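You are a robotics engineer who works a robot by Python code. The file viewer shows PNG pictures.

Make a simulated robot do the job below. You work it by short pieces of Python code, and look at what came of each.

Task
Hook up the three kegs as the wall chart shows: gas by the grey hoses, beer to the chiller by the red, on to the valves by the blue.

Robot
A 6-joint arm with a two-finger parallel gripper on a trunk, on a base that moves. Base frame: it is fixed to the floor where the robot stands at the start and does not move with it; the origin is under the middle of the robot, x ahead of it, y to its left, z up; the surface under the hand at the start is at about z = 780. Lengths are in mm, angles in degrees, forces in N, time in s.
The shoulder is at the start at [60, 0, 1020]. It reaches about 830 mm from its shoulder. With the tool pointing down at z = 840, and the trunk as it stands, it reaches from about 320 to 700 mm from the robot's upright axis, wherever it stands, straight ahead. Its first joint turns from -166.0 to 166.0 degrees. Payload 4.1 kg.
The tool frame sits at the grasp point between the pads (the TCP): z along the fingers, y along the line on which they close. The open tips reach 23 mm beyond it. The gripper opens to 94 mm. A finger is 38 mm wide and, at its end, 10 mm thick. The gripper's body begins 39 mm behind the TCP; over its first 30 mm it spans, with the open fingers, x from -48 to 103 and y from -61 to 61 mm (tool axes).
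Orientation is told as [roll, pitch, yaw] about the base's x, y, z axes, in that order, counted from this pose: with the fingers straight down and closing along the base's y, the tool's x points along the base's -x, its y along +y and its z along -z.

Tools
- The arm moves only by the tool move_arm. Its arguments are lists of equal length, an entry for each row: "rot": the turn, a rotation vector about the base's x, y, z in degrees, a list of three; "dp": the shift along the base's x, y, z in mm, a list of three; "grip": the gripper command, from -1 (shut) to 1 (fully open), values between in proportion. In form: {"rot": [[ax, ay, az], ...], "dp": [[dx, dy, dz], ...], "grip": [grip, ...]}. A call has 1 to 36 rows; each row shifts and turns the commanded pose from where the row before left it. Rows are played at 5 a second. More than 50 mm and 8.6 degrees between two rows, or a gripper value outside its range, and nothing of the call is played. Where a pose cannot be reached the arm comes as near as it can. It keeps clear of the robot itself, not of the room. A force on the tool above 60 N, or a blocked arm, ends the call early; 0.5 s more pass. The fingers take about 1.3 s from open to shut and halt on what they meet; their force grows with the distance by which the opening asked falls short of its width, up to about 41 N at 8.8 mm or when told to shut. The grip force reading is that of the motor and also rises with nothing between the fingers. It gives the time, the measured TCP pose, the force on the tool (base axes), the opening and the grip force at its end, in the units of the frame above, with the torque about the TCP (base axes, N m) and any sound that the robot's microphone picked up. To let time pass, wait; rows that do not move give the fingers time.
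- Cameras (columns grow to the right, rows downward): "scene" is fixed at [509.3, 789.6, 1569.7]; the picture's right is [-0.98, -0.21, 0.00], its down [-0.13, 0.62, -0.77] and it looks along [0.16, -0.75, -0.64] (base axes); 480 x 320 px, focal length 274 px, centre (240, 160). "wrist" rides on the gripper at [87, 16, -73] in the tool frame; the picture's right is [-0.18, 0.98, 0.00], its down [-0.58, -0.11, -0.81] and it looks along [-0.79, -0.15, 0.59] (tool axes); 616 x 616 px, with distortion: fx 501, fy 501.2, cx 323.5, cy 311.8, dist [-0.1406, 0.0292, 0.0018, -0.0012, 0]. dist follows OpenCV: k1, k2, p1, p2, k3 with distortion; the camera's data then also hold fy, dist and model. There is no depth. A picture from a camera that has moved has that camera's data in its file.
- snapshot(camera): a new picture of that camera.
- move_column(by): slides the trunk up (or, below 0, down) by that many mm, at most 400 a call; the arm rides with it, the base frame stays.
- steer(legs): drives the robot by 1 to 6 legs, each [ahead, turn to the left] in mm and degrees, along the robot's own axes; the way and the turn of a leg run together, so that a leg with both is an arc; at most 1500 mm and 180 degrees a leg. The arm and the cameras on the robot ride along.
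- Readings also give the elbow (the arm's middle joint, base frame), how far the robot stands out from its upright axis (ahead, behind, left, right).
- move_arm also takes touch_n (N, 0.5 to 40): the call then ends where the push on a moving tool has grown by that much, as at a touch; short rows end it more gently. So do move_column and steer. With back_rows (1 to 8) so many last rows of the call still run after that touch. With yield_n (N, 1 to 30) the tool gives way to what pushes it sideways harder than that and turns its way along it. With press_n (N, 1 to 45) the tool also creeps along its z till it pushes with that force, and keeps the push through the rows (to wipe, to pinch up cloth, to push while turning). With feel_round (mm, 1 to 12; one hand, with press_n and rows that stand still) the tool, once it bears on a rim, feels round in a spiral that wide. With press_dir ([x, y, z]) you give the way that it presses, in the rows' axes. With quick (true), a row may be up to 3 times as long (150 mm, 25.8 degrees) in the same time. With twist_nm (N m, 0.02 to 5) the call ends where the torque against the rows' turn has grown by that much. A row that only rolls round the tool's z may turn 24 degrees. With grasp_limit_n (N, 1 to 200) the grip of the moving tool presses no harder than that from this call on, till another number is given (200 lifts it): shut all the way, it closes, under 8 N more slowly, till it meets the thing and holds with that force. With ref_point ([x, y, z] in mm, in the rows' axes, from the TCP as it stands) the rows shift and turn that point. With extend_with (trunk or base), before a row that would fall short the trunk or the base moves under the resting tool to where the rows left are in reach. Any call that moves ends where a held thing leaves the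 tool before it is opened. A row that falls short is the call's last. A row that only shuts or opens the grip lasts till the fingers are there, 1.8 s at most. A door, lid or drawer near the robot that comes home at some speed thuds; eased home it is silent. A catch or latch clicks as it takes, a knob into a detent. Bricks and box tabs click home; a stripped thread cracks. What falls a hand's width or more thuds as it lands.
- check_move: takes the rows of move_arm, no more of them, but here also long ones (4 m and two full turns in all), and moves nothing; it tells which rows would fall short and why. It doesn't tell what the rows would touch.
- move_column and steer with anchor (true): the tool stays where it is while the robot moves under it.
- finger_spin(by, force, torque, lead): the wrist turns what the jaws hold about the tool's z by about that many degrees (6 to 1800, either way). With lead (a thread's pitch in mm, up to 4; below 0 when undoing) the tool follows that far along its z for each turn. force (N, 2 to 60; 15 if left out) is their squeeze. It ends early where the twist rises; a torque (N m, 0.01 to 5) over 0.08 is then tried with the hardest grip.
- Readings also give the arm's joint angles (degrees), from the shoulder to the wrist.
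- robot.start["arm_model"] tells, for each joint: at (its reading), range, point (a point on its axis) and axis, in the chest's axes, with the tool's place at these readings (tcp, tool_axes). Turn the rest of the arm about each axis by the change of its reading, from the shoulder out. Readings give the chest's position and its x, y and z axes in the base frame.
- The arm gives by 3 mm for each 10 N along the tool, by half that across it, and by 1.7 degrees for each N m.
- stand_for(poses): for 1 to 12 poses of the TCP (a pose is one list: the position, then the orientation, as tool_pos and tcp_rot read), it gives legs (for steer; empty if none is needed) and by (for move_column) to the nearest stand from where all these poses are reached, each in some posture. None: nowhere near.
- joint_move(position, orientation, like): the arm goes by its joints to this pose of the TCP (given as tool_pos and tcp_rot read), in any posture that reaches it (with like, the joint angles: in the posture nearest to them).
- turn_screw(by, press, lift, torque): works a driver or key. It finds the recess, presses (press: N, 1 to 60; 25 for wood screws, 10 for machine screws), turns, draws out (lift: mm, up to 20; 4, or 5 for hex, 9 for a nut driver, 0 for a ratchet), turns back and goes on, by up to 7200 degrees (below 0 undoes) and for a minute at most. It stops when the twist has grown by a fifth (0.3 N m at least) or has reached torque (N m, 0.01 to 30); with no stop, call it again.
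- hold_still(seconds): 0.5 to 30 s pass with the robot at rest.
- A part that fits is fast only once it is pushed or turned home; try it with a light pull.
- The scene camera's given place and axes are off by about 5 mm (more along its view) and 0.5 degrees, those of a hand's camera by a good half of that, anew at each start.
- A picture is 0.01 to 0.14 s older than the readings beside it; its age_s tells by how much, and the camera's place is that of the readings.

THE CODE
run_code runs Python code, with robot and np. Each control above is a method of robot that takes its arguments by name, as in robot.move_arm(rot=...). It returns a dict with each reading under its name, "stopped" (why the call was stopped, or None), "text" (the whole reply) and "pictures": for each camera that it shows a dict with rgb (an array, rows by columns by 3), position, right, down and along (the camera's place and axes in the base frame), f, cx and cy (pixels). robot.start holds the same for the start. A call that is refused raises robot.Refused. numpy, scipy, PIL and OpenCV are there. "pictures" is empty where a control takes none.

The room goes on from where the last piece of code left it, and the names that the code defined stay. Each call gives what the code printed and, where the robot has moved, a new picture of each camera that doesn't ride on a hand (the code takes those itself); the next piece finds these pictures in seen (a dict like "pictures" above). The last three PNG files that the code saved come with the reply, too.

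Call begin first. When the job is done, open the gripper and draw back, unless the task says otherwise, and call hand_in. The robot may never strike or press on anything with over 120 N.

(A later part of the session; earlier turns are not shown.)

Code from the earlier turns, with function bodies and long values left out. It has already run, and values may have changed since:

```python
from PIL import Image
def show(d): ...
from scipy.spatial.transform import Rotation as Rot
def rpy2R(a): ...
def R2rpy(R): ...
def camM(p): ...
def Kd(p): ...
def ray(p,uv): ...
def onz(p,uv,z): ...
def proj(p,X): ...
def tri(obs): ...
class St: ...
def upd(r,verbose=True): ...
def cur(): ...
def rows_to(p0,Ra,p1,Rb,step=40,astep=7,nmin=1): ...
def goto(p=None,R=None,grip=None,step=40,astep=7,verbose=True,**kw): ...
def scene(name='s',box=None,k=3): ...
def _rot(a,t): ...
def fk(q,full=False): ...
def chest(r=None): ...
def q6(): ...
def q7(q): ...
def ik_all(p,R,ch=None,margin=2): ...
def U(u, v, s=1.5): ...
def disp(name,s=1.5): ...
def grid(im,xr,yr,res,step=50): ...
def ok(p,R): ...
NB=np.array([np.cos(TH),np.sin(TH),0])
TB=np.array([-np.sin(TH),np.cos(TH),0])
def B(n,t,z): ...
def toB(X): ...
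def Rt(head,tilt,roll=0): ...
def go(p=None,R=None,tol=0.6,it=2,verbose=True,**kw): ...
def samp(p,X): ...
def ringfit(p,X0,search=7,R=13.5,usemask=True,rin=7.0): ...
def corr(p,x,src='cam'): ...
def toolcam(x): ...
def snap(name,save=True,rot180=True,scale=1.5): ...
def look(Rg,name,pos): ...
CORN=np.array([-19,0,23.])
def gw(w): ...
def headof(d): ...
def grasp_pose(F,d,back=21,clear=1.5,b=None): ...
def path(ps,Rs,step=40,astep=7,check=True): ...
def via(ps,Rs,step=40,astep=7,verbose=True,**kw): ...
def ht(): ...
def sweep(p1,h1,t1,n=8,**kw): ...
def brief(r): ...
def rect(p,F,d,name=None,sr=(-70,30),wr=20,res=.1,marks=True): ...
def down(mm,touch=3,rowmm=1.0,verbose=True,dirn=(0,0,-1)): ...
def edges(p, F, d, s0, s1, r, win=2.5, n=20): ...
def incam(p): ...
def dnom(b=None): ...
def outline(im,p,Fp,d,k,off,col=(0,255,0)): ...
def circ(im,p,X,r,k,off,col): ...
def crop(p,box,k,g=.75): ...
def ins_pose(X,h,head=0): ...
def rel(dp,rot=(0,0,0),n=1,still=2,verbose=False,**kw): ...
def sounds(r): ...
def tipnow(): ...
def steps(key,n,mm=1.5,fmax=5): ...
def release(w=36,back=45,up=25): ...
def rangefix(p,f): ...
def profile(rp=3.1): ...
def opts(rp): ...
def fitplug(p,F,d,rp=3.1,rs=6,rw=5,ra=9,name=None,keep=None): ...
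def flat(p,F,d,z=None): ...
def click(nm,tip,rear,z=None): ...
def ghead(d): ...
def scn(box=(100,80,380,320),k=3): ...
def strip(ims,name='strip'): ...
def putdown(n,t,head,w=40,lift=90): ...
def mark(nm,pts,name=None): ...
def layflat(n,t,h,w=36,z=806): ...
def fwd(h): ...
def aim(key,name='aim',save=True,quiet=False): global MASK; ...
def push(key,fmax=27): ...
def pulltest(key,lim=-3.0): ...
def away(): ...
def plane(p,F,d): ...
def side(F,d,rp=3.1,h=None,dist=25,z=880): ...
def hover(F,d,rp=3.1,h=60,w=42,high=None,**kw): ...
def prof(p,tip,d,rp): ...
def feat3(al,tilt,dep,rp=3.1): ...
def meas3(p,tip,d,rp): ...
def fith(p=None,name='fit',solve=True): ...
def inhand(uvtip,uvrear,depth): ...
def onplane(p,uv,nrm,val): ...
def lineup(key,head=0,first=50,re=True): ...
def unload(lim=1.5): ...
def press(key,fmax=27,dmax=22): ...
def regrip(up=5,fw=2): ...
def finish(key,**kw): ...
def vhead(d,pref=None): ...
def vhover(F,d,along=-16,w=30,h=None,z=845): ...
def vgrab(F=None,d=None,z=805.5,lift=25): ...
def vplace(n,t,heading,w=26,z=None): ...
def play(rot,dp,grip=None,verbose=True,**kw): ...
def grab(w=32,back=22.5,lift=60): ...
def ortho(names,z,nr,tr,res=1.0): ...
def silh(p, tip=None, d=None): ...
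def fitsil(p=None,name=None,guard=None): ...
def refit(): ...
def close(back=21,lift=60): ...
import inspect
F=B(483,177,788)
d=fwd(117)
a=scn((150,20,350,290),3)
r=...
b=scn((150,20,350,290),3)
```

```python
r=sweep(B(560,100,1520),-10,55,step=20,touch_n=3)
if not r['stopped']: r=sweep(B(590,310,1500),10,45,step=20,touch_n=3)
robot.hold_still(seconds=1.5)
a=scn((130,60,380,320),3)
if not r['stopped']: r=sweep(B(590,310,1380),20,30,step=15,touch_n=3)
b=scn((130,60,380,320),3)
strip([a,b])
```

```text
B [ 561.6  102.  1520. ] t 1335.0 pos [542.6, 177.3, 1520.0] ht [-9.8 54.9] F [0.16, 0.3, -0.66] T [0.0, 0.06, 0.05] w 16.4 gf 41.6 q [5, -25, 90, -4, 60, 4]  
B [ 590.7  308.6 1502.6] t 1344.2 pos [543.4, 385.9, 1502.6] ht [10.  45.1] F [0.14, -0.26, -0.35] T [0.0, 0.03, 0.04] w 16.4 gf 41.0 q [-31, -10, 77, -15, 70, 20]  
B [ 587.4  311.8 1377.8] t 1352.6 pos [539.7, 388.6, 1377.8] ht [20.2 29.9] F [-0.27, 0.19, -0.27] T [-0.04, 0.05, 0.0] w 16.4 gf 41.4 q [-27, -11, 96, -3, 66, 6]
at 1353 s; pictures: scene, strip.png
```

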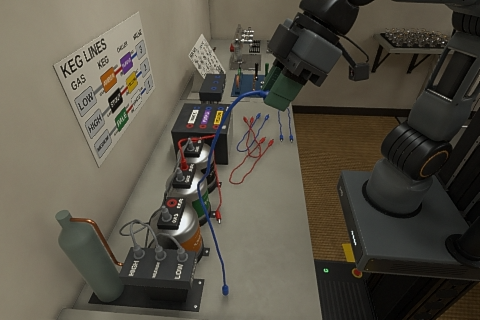

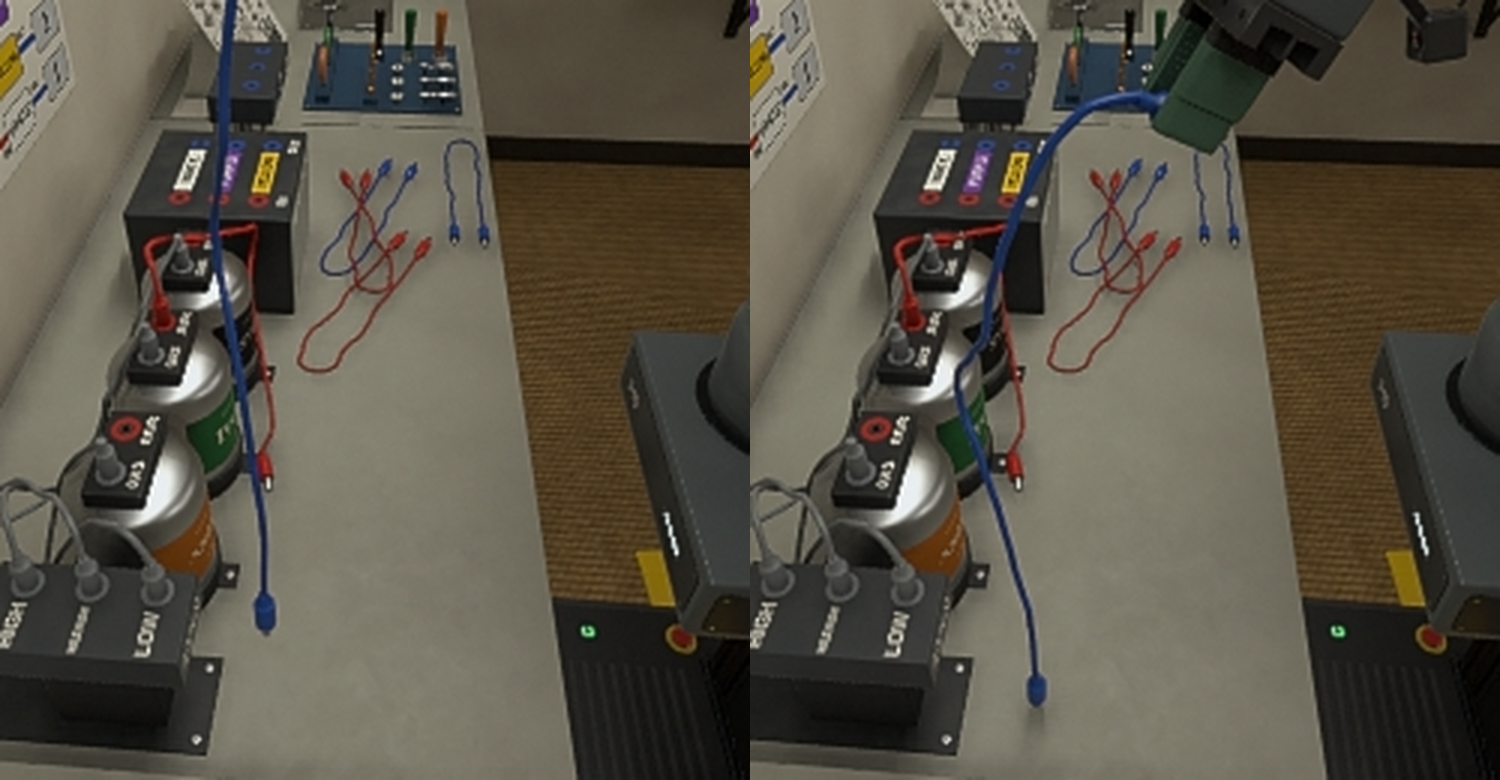

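```python
r=sweep(B(570,290,1260),40,15,step=15,touch_n=3)
a=scn((130,60,380,320),2)
if not r['stopped']: r=sweep(B(550,150,1060),65,0,step=15,touch_n=3)
b=scn((130,60,380,320),2)
if not r['stopped']: r=sweep(B(535,0,900),80,0,step=15,touch_n=3)
c=scn((130,60,380,320),2)
strip([a,b,c])
```

```text
B [ 571.6  288.3 1259.4] t 1358.7 pos [527.2, 363.2, 1259.4] ht [39.8 14.8] F [-0.14, 0.21, -0.64] T [0.01, 0.03, -0.01] w 16.4 gf 40.6 q [-21, -8, 110, 6, 64, -21]  
B [ 550.9  151.1 1059.9] t 1369.1 pos [525.3, 224.5, 1059.9] ht [65.2  0. ] F [0.6, -0.3, -0.24] T [-0.01, -0.02, -0.01] w 16.4 gf 40.7 q [-2, 5, 132, 0, 43, -64]  
B [533.5   0.1 897.9] t 1378.5 pos [528.6, 72.5, 897.9] ht [80.   0.2] F [-0.18, 0.13, -0.29] T [-0.02, 0.03, 0.01] w 16.4 gf 40.8 q [25, 35, 128, 0, 18, -106]
at 1379 s; pictures: scene, strip.png
```

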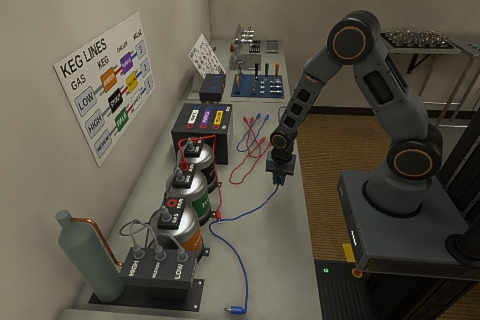

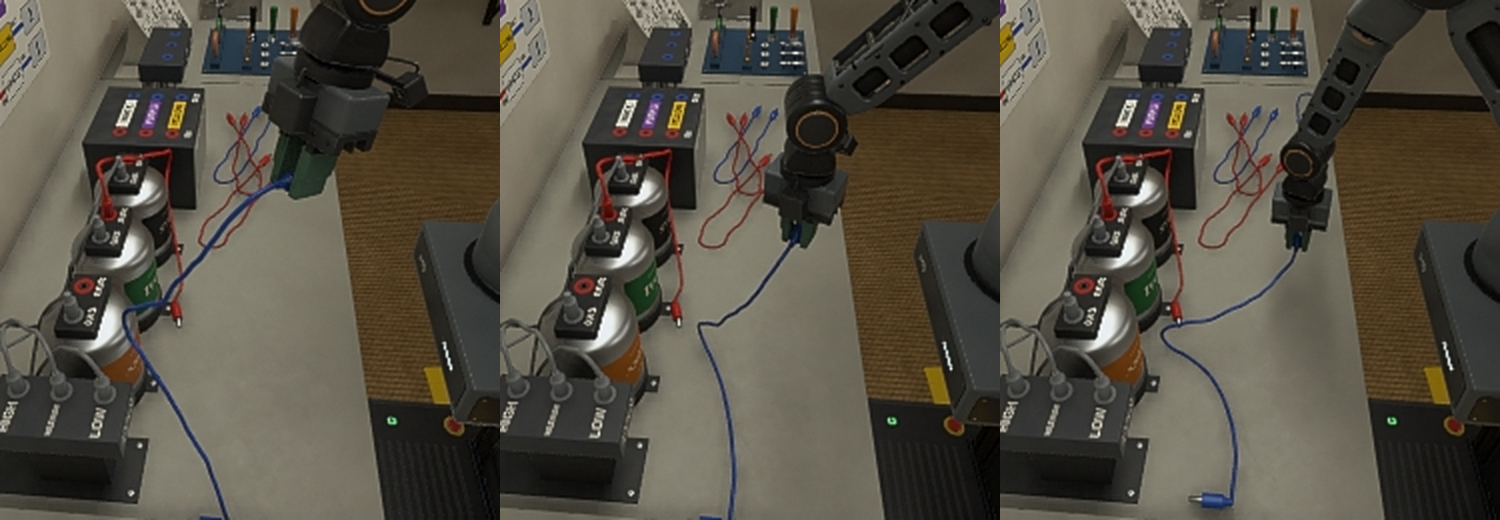

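```python
r=sweep(B(495,-120,840),85,0,step=15,touch_n=3)
a=scn((130,60,380,320),3)
if not r['stopped']: r=sweep(B(485,-240,830),88,0,step=15,touch_n=3)
b=scn((130,60,380,320),3)
strip([a,b])
```

```text
B [ 494.7 -119.1  842.6] t 1386.8 pos [506.3, -50.9, 842.6] ht [84.8 -0.3] F [0.3, 0.24, 0.02] T [0.02, -0.01, -0.03] w 16.4 gf 41.0 q [44, 47, 118, 0, 15, -129]  
B [ 484.1 -242.4  828.6] t 1392.3 pos [512.5, -174.5, 828.6] ht [88.1  0.2] F [0.18, -0.33, 0.0] T [-0.01, 0.02, -0.02] w 16.4 gf 41.0 q [56, 57, 96, 0, 27, -145]
at 1392 s; pictures: scene, strip.png
```

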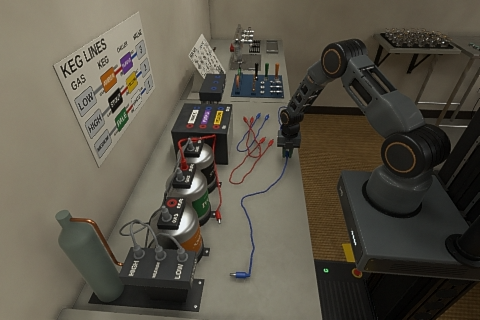

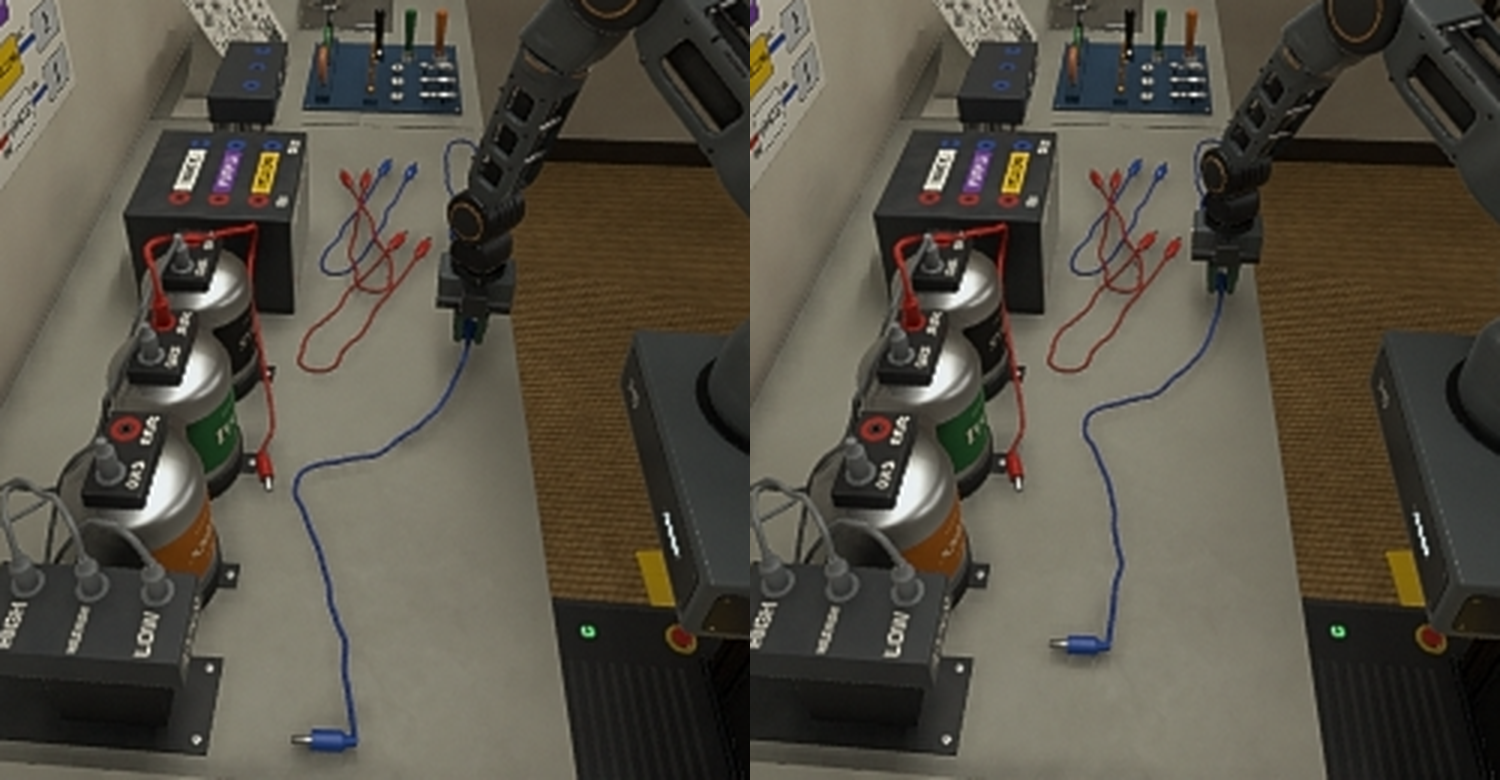

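```python
p0,_=cur()
r=via([np.r_[p0[:2],805]],[Rt(88,0)],step=2,touch_n=2.5)
rel([0,0,0],grip=gw(28),still=5); rel([0,0,70],n=7); snap('put')
sweep(B(560,-100,960),50,-10,step=30,grip=1,verbose=False)
sweep(B(640,90,990),0,-20,step=30,grip=1); snap('b1')
im=ortho(['b1'],788,(500,820),(-100,300),0.5)
Image.fromarray(im).save('o.png') if isinstance(im,np.ndarray) else im.save('o.png')
```

```text
B [ 484.8 -241.3  804.5] t 1395.3 pos [513.1, -173.3, 804.5] ht [88.2  0.3] F [0.19, -0.12, -0.04] T [0.01, 0.0, -0.02] w 16.4 gf 41.3 q [56, 61, 94, 1, 25, -146]  
B [642.9  88.2 989.5] t 1404.9 pos [625.0, 174.6, 989.5] ht [  0.1 -20.2] F [-0.07, 0.18, 0.14] T [-0.02, 0.0, -0.01] w 93.9 gf 0.1 q [6, 38, 98, -3, 64, -5]
at 1405 s; pictures: scene, put.png, b1.png, o.png
```

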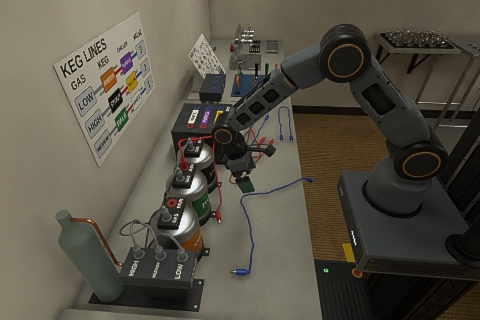

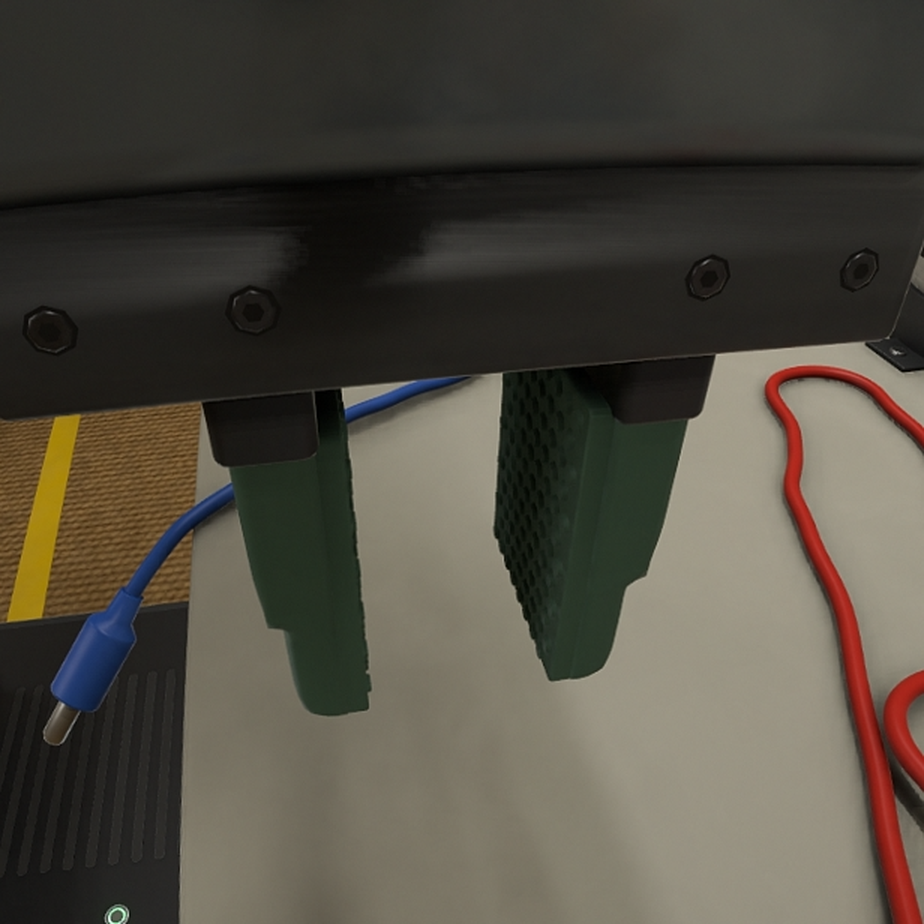

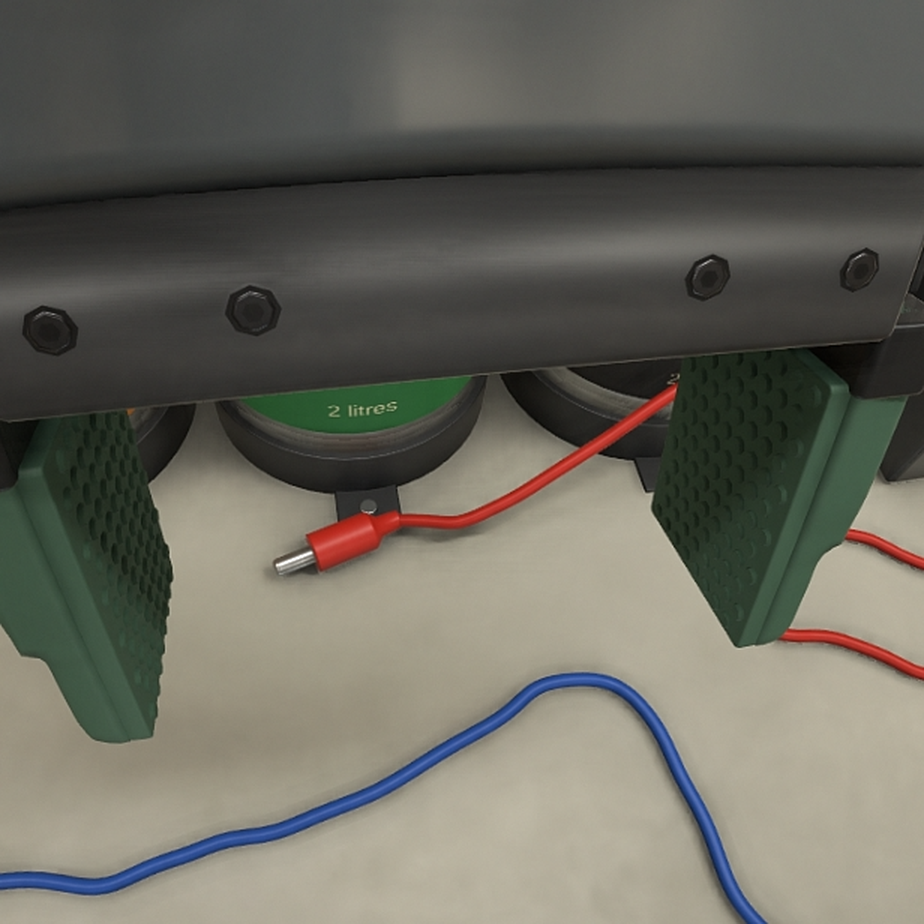

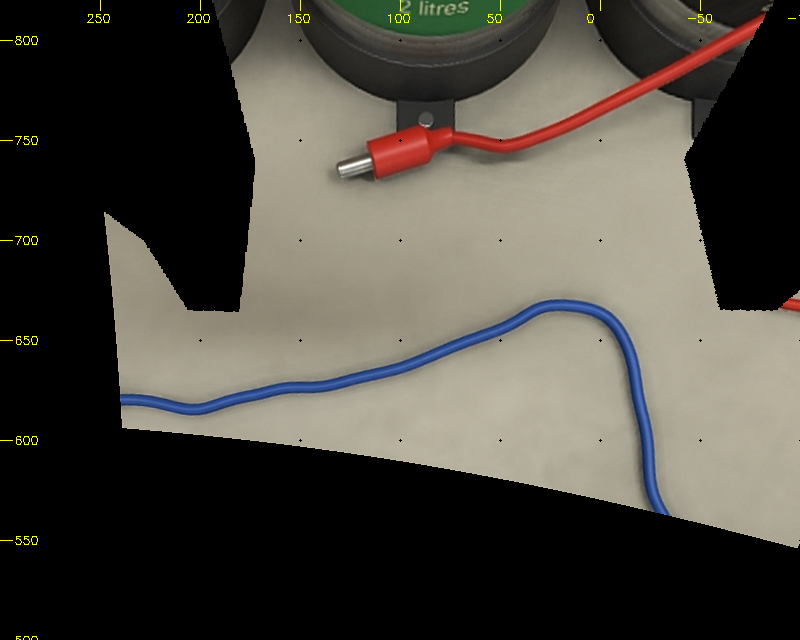

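```python
sweep(B(480,-70,960),0,-12,step=30,grip=1); snap('b2')
im=ortho(['b1','b2'],783,(350,820),(-300,300),0.6)
Image.fromarray(im).save('o.png') if isinstance(im,np.ndarray) else im.save('o.png')
scn((130,100,380,320),4).save('s.png')
```

```text
B [478.2 -66.8 959.5] t 1407.2 pos [482.8, -1.3, 959.5] ht [  0.  -11.7] F [-0.23, -0.46, -0.02] T [0.01, -0.01, -0.02] w 93.9 gf 0.1 q [36, 26, 126, -11, 38, -27]
at 1407 s; pictures: scene, b2.png, o.png, s.png
```

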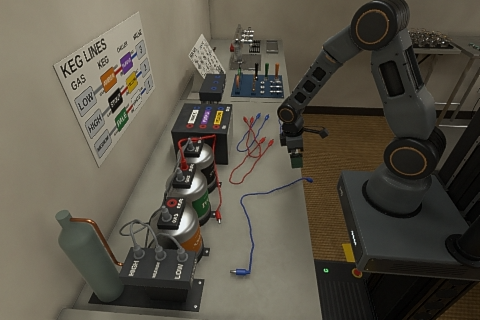

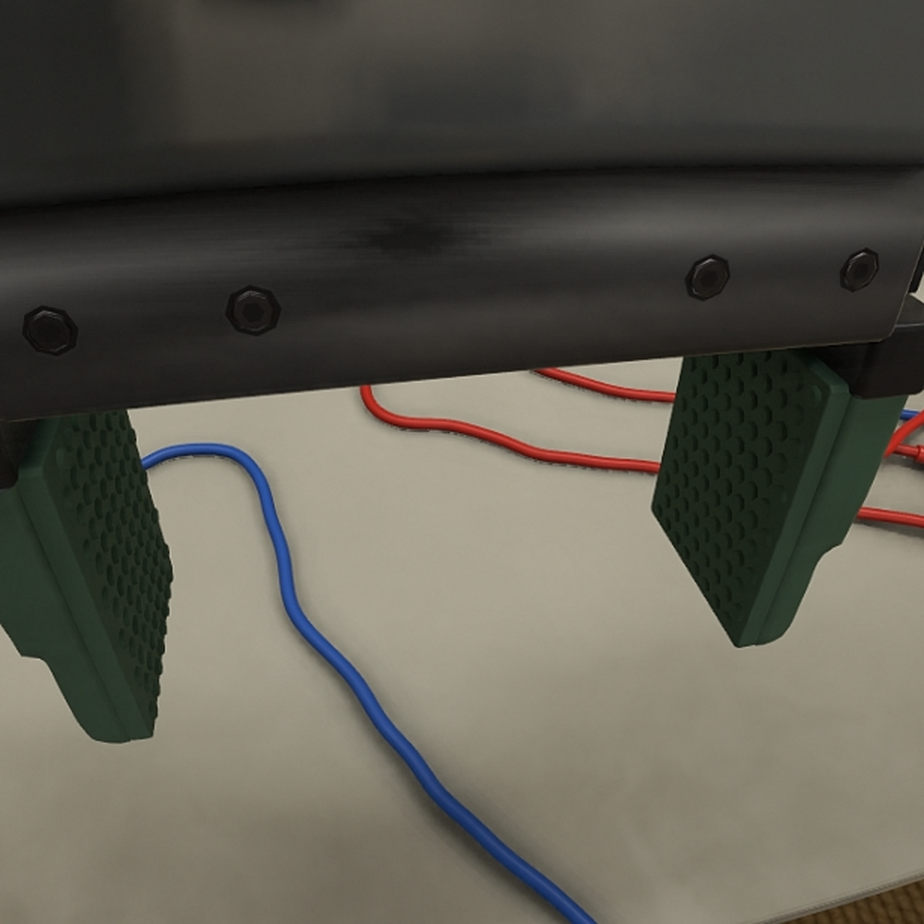

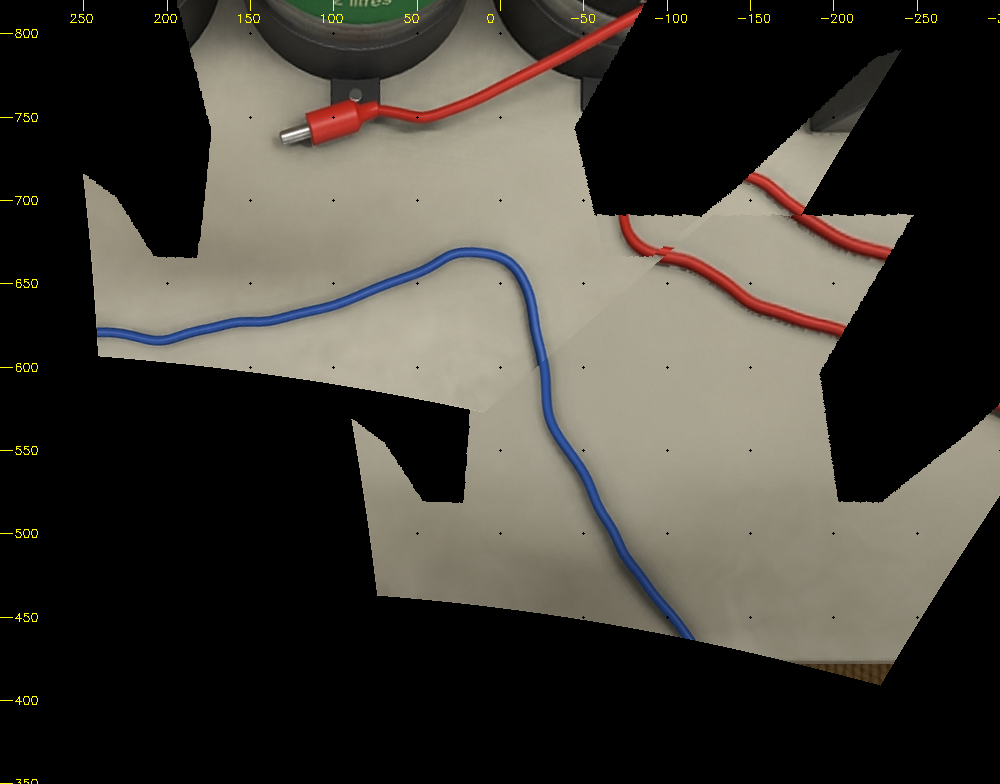

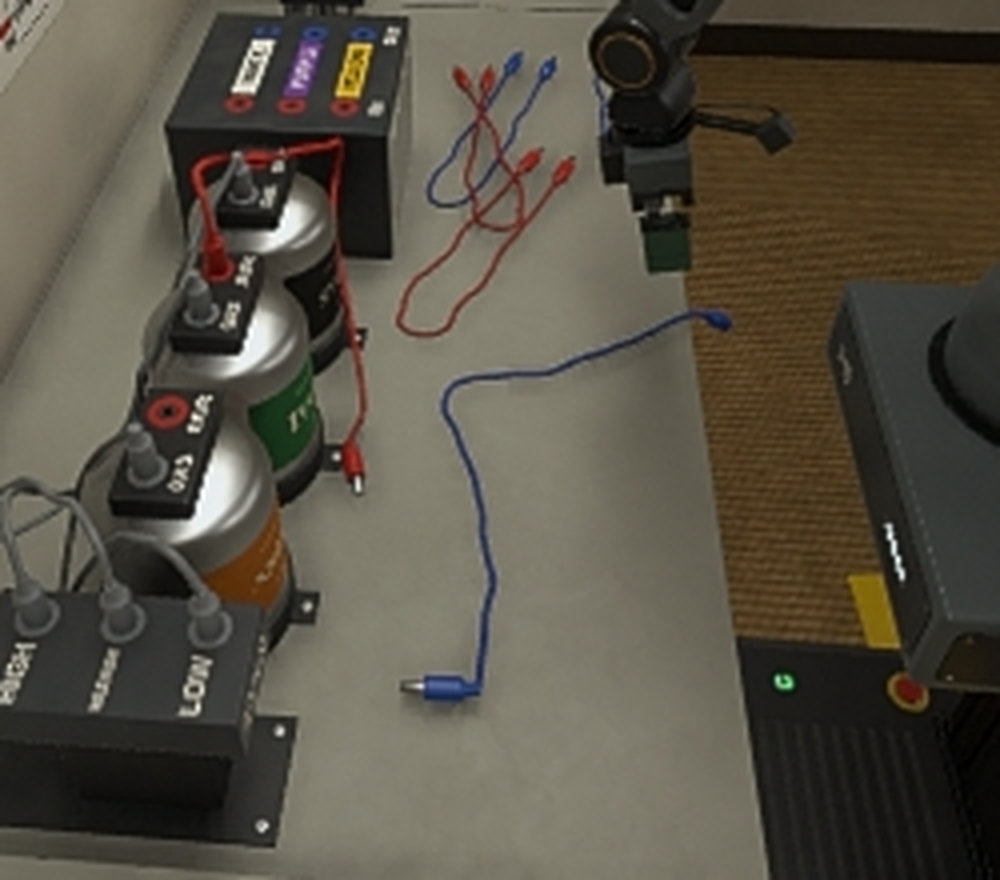

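```python
F=B(475,-83,783); d=fwd(-149)
sweep(B(480,-80,890),31,0,step=20,grip=gw(30))
vhover(F,d,along=0,w=30,h=31,z=835)
```

```text
B [480.7 -81.  890.1] t 1409.2 pos [487.2, -15.0, 890.1] ht [30.9  0. ] F [0.1, -0.18, 0.04] T [-0.04, 0.01, 0.02] w 29.8 gf 0.1 q [41, 36, 128, 0, 16, -73]
at 1413 s; pictures: scene, hv.png
```

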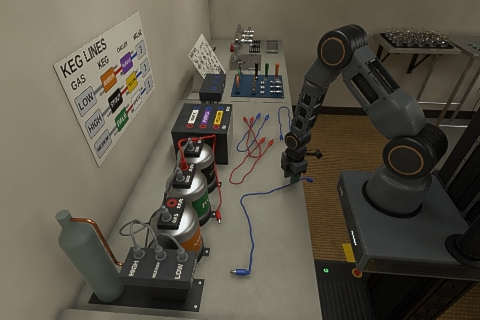

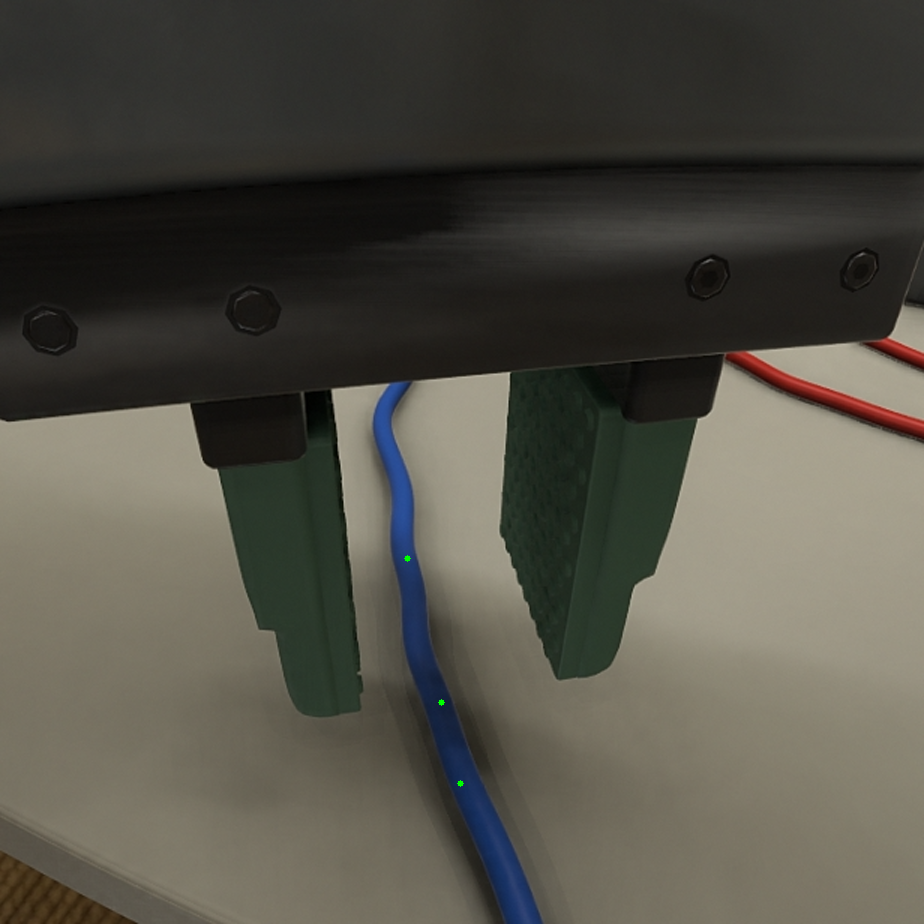

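```python
vgrab(z=804.3,lift=30)
r=sweep(B(510,-70,880),20,0,step=12,touch_n=3)
a=scn((130,100,380,320),2)
if not r['stopped']: r=sweep(B(520,0,880),-35,0,step=12,astep=4,touch_n=3)
b=scn((130,100,380,320),2)
if not r['stopped']: r=sweep(B(500,70,850),-80,0,step=12,astep=4,touch_n=3)
c=scn((130,100,380,320),2)
strip([a,b,c])
```

```text
B [475.8 -81.3 805.7] t 1415.9 pos [482.4, -16.0, 805.7] ht [31.3  0. ] F [-0.18, -0.05, 0.21] T [-0.01, -0.01, 0.01] w 29.8 gf 0.1 q [42, 52, 123, 0, 6, -74]  
t 1417.5 pos [482.4, -16.0, 805.7] ht [30.8 -0. ] F [-0.13, -0.1, 0.16] T [-0.01, -0.04, -0.01] w 5.0 gf 40.4 q [42, 52, 123, 0, 6, -73]  
B [510.4 -69.3 879. ] t 1422.0 pos [515.1, 0.6, 879.0] ht [20.2 -0.1] F [-0.07, 0.16, -0.37] T [0.03, 0.02, 0.0] w 5.0 gf 40.8 q [37, 39, 124, 0, 17, -58]  
B [519.3   1.9 880.9] t 1426.0 pos [514.2, 72.4, 880.9] ht [-35.    0.1] F [0.1, 0.4, -0.2] T [-0.03, -0.01, 0.01] w 5.0 gf 41.4 q [26, 37, 131, 0, 12, 9]  
B [500.2  70.4 850.4] t 1430.5 pos [486.0, 137.6, 850.4] ht [-79.7   0. ] F [0.49, -0.14, -0.49] T [-0.01, -0.02, 0.0] w 5.0 gf 41.3 q [15, 41, 137, 1, 2, 63]
at 1430 s; pictures: scene, strip.png
```

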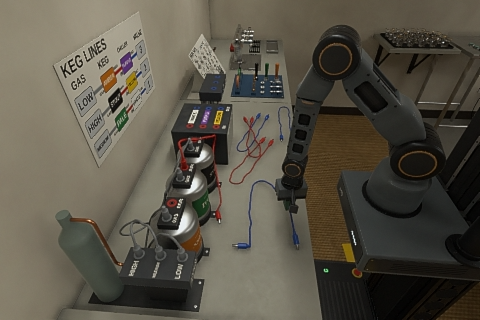

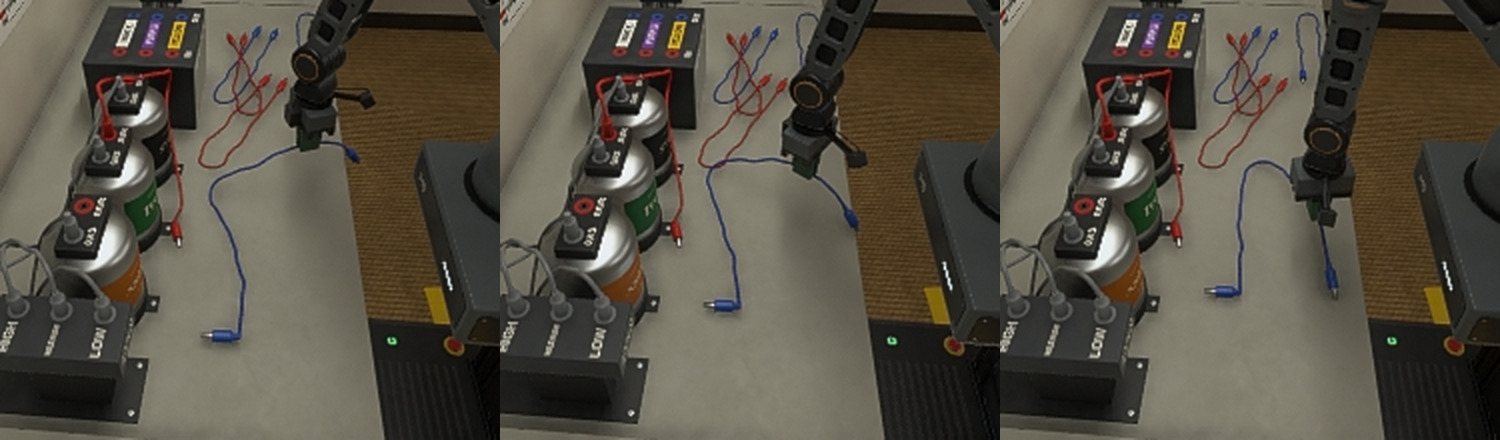

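```python
r=sweep(B(520,85,820),-86,0,step=8,astep=4,touch_n=3)
r=via([B(520,85,806)],[Rt(-86,0)],step=2,touch_n=2.5)
rel([0,0,0],grip=gw(20),still=5); snap('put'); rel([0,0,60],n=6)
scn((130,100,380,320),4).save('s.png')
```

```text
B [518.7  85.3 820.6] t 1432.6 pos [502.3, 154.9, 820.6] ht [-86.3  -0.2] F [0.42, 0.24, -0.26] T [0.0, -0.02, 0.02] w 5.0 gf 40.9 q [11, 48, 131, 4, 1, 70]  
B [518.9  85.9 804.6] t 1434.9 pos [502.4, 155.5, 804.6] ht [-85.9   0. ] F [-0.22, 0.08, -0.12] T [-0.04, 0.02, 0.01] w 5.0 gf 40.9 q [11, 51, 129, 5, 0, 69]
at 1438 s; pictures: scene, put.png, s.png
```

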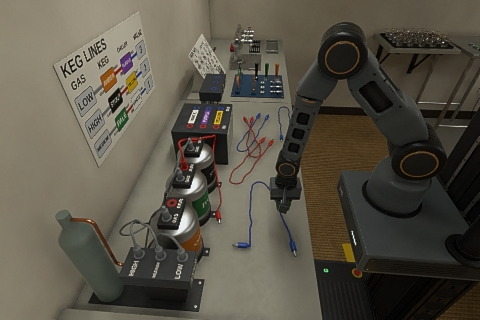

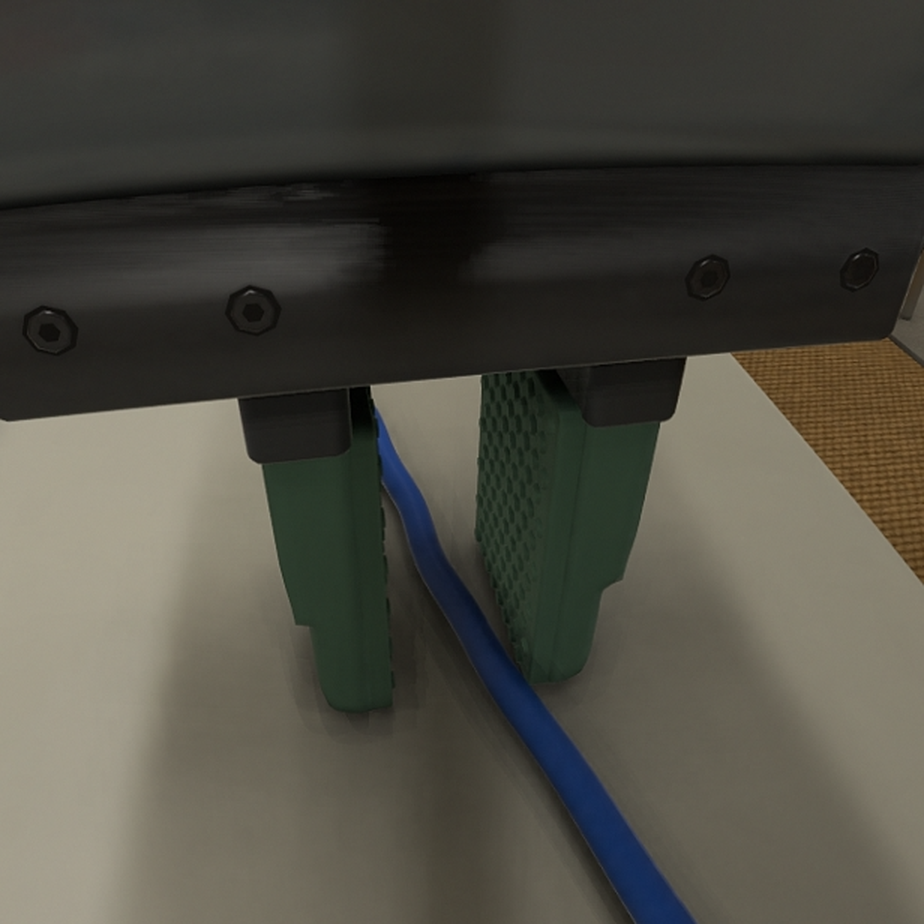

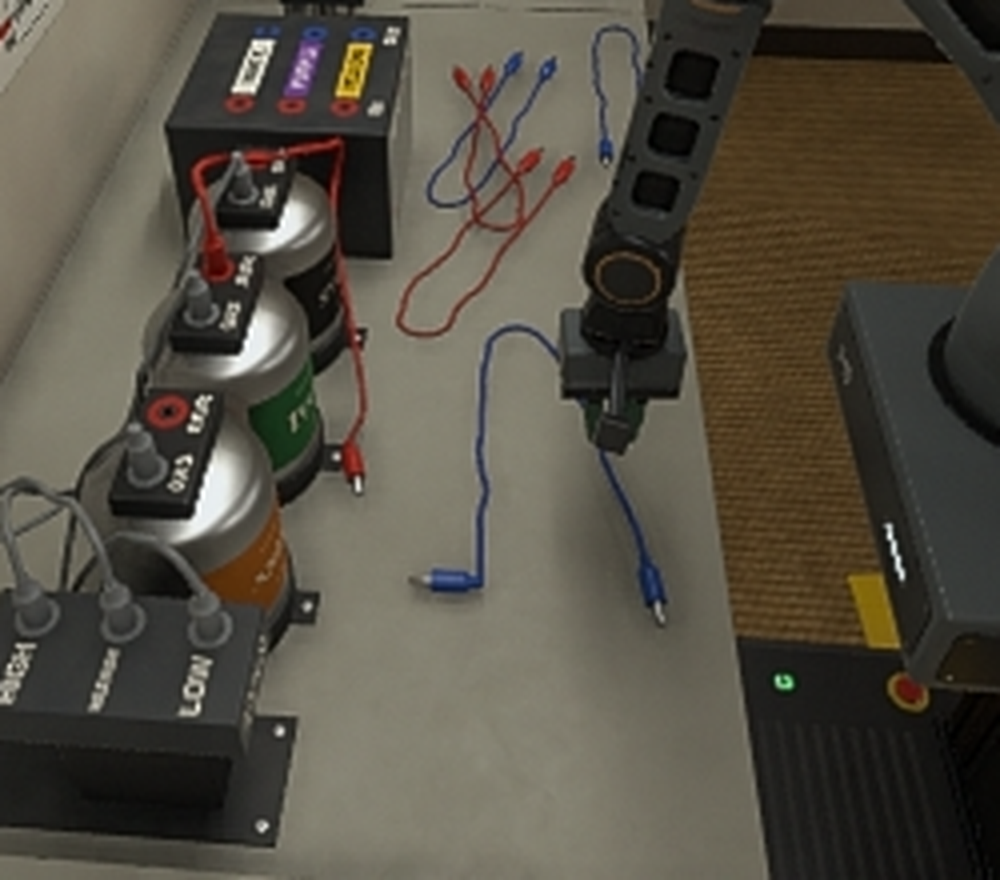

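```python
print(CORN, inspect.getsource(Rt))
def boxpts(x,y,z,s=4):
    g=[np.linspace(a,b,max(2,int((b-a)/s)+1)) for a,b in (x,y,z)]
    G=np.stack(np.meshgrid(*g,indexing='ij'),-1); m=np.zeros(G.shape[:3],bool); m[[0,-1]]=1; m[:,[0,-1]]=1; m[:,:,[0,-1]]=1
    return G[m]
def gpts(w):
    P_={}
    P_['fing']=np.vstack([boxpts((-19,19),(s*(w/2+5)-5,s*(w/2+5)+5),(0,22)) for s in(1,-1)]+[boxpts((-19,19),(s*(w/2+8)-8,s*(w/2+8)+8),(-39,0)) for s in(1,-1)])
    P_['body']=boxpts((-48,48),(-58,58),(-100,-39),8)
    P_['cam']=boxpts((60,112),(-8,40),(-105,-60),8)
    a=np.linspace(0,2*np.pi,24); P_['wrist']=np.array([[58*np.cos(x),58*np.sin(x),z] for x in a for z in np.arange(-230,-99,15)])
    return P_
def clear(p,R,w):
    out={}
    for k,Q in gpts(w).items():
        W=p+Q@R.T; n=W@NB; t=W@TB; z=W[:,2]; d=np.full(len(W),1e3)
        for tk in (240,88,-64):
            r=np.hypot(n-849,t-tk); d=np.minimum(d,np.hypot(np.maximum(r-63,0),np.maximum(z-980,0))+np.minimum(r-63,0)*(z<980)); d=np.minimum(d,np.hypot(np.maximum(r-74,0),np.maximum(z-810,0))+np.minimum(r-74,0)*(z<810))
        dx=np.maximum.reduce([737-n,n-960,0*n]); dy=np.maximum.reduce([-430-t,t+185,0*n]); dz=np.maximum(z-950,0); d=np.minimum(d,np.sqrt(dx**2+dy**2+dz**2))
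        out[k]=(round(d.min()),round(z.min()-780))
    return out
F,d=click('b1',(275,568),(398,521),z=789)
def rollpose(C,h,t,roll,w):
    R=Rt(h,t); R=Rot.from_rotvec(np.radians(roll)*fwd(h)).as_matrix()@R
    c=np.array([-18 if t<0 else 18 if t>0 else 0,0,22.]); p=C-R@c; zl=(p+gpts(w)['fing']@R.T)[:,2].min(); p[2]+=781-zl
    return p,R
for h,t,roll,al in [(-76,30,0,3),(-76,30,10,3),(-76,30,-10,3),(-60,30,0,3),(-60,30,10,3),(-50,30,0,3),(-50,30,10,3),(104,-45,0,-8),(112,-50,0,-8),(-105,-45,0,-60),(-115,-60,0,-60),(-105,-30,0,-60)]:
    p,R=rollpose(F+al*d,h,t,roll,25); print(h,t,roll,al,clear(p,R,25),[np.round(q).astype(int).tolist() for q in ik_all(p,R)][:1])
```

```text
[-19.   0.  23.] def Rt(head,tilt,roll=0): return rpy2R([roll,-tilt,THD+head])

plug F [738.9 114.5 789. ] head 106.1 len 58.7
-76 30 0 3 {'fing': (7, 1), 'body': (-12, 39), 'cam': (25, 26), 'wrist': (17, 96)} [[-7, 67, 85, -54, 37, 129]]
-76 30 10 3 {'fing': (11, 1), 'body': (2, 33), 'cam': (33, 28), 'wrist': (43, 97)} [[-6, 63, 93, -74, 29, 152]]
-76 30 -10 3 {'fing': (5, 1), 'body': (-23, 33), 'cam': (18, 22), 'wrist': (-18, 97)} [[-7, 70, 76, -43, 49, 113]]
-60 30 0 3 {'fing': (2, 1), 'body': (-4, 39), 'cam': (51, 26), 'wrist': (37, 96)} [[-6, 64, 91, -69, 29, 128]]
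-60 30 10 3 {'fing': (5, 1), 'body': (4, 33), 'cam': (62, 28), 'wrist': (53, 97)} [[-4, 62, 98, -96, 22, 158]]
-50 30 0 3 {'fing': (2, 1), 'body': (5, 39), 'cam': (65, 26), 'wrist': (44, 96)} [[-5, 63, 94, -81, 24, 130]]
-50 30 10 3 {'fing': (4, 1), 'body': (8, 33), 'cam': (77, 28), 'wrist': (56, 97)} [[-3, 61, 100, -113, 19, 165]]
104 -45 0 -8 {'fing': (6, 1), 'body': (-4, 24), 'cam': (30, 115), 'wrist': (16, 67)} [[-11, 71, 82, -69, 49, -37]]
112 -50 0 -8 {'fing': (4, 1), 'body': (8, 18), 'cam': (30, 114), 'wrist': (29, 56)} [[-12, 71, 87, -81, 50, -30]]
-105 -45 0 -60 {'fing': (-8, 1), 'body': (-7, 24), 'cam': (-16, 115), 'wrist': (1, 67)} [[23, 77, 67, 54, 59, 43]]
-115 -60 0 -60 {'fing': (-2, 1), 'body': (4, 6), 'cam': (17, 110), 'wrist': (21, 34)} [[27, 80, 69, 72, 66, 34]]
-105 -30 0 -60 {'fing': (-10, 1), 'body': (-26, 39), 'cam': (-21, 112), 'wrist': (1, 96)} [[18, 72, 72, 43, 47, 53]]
at 1438 s; pictures: none, as the robot has not moved
```

```python
for h,t,roll,al in [(-58,28,5,-5),(-55,30,5,-5),(-55,30,7,-4)]:
    p,R=rollpose(F+al*d,h,t,roll,28); print(h,t,roll,al,clear(p,R,28),clear(p+[0,0,30],R,28),[np.round(q).astype(int).tolist() for q in ik_all(p,R)][:1])
pg,Rg=rollpose(F-4*d,-55,30,6,28)
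sweep(B(640,120,890),-55,20,step=25,grip=gw(28))
via([pg+[0,0,45]-40*NB],[Rg],step=15)
r=via([pg+[0,0,30]-4*NB],[Rg],step=4,touch_n=2)
snap('hv',save=False); mark('hv',[F+18*d,F,F-42*d]); scn((130,130,300,280),6).save('s.png')
```

```text
-58 28 5 -5 {'fing': (-1, 1), 'body': (-8, 38), 'cam': (61, 31), 'wrist': (37, 101)} {'fing': (10, 31), 'body': (-8, 68), 'cam': (65, 61), 'wrist': (37, 131)} [[-3, 62, 94, -79, 22, 136]]
-55 30 5 -5 {'fing': (-2, 1), 'body': (-3, 36), 'cam': (64, 27), 'wrist': (43, 97)} {'fing': (9, 31), 'body': (-3, 66), 'cam': (69, 57), 'wrist': (43, 127)} [[-3, 62, 96, -87, 23, 142]]
-55 30 7 -4 {'fing': (-1, 1), 'body': (-1, 35), 'cam': (66, 27), 'wrist': (46, 97)} {'fing': (10, 31), 'body': (-1, 65), 'cam': (71, 57), 'wrist': (46, 127)} [[-3, 62, 97, -94, 21, 149]]
B [639.1 117.8 889.4] t 1440.5 pos [617.2, 203.4, 889.4] ht [-55.1  20. ] F [0.16, 0.01, 0.17] T [0.02, -0.01, 0.05] w 28.1 gf 0.0 q [-4, 41, 120, -64, 19, 120]  
B [702.2 109.  858.3] t 1442.1 pos [680.9, 203.3, 858.3] ht [-55.   30.2] F [0.27, -0.07, -0.28] T [0.0, 0.0, -0.02] w 28.1 gf 0.1 q [-4, 51, 110, -96, 22, 152]  
B [736.  103.7 840.4] t 1444.7 pos [715.1, 202.6, 840.4] ht [-55.   30.2] F [0.02, -0.05, -0.05] T [0.01, 0.0, -0.01] w 28.1 gf 0.0 q [-3, 57, 100, -88, 22, 143]
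at 1445 s; pictures: scene, hv.png, s.png
```

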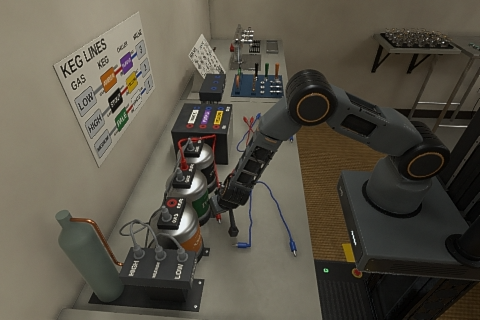

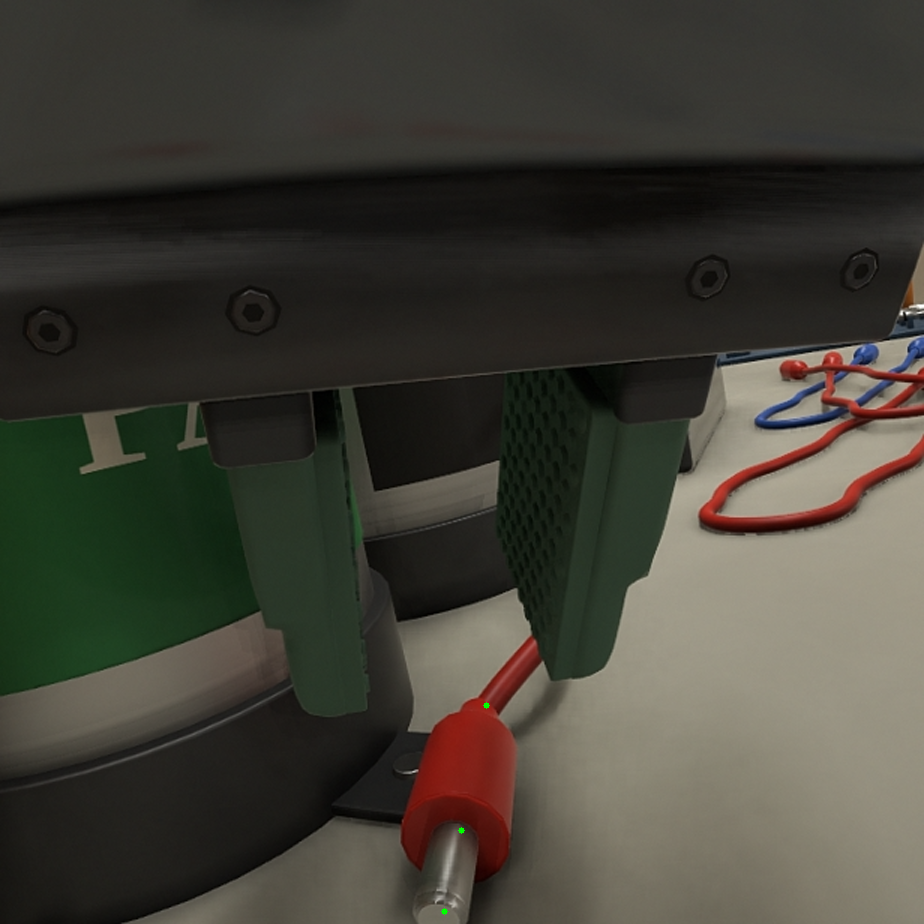

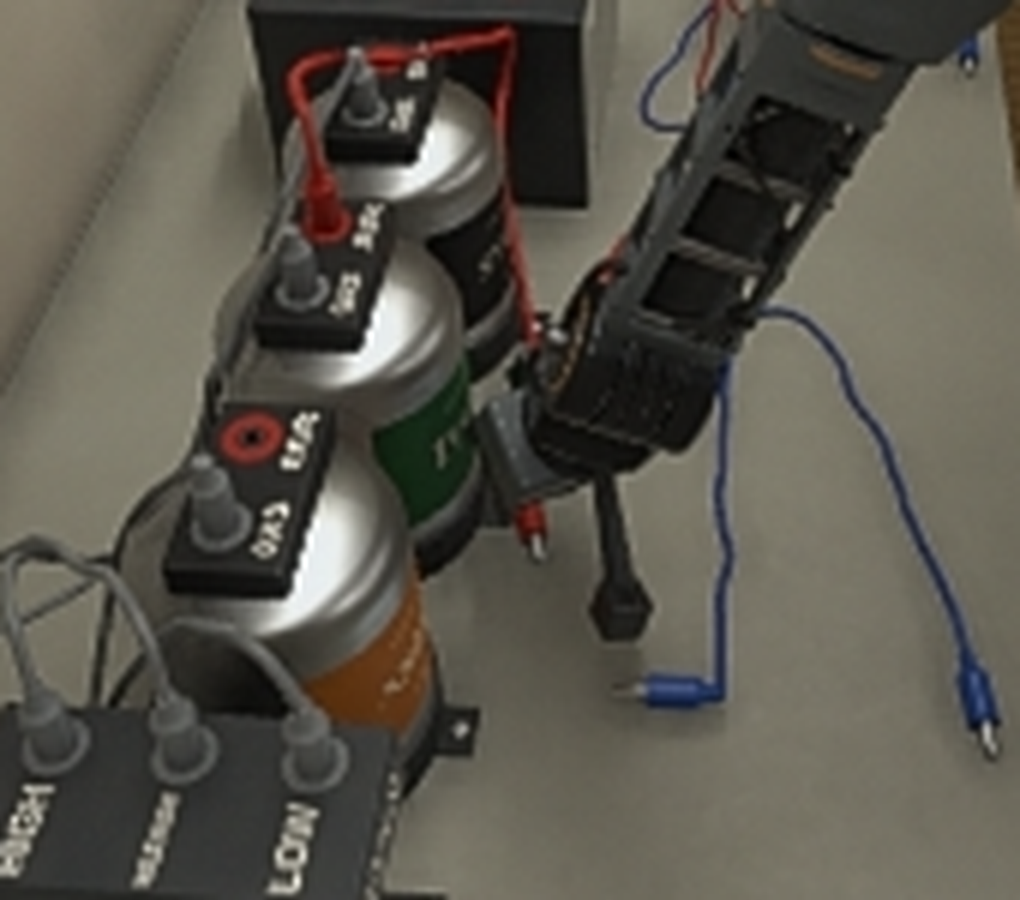

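```python
r=via([pg+[0,0,12]-2*NB],[Rg],step=3,touch_n=2)
snap('hv0')
if not r['stopped']: r=via([pg+[0,0,0.5]-2*NB],[Rg],step=1.5,touch_n=2)
snap('hv'); print(toB(pg))
```

```text
B [737.  104.  826.1] t 1446.5 pos [716.1, 203.1, 826.1] ht [-55.1  30. ] F [0.18, 0.26, 0.01] T [0.03, 0.02, 0.0] w 28.1 gf 0.1 q [-4, 60, 98, -88, 22, 144]  
B [736.6 105.  812.1] t 1449.1 pos [715.5, 204.0, 812.1] ht [-54.7  30.2] F [0.18, -0.17, 0.14] T [-0.01, -0.02, 0.02] w 28.1 gf 0.1 q [-4, 62, 97, -92, 22, 148]  
[740.3 105.2 811.9]
at 1449 s; pictures: scene, hv0.png, hv.png
```

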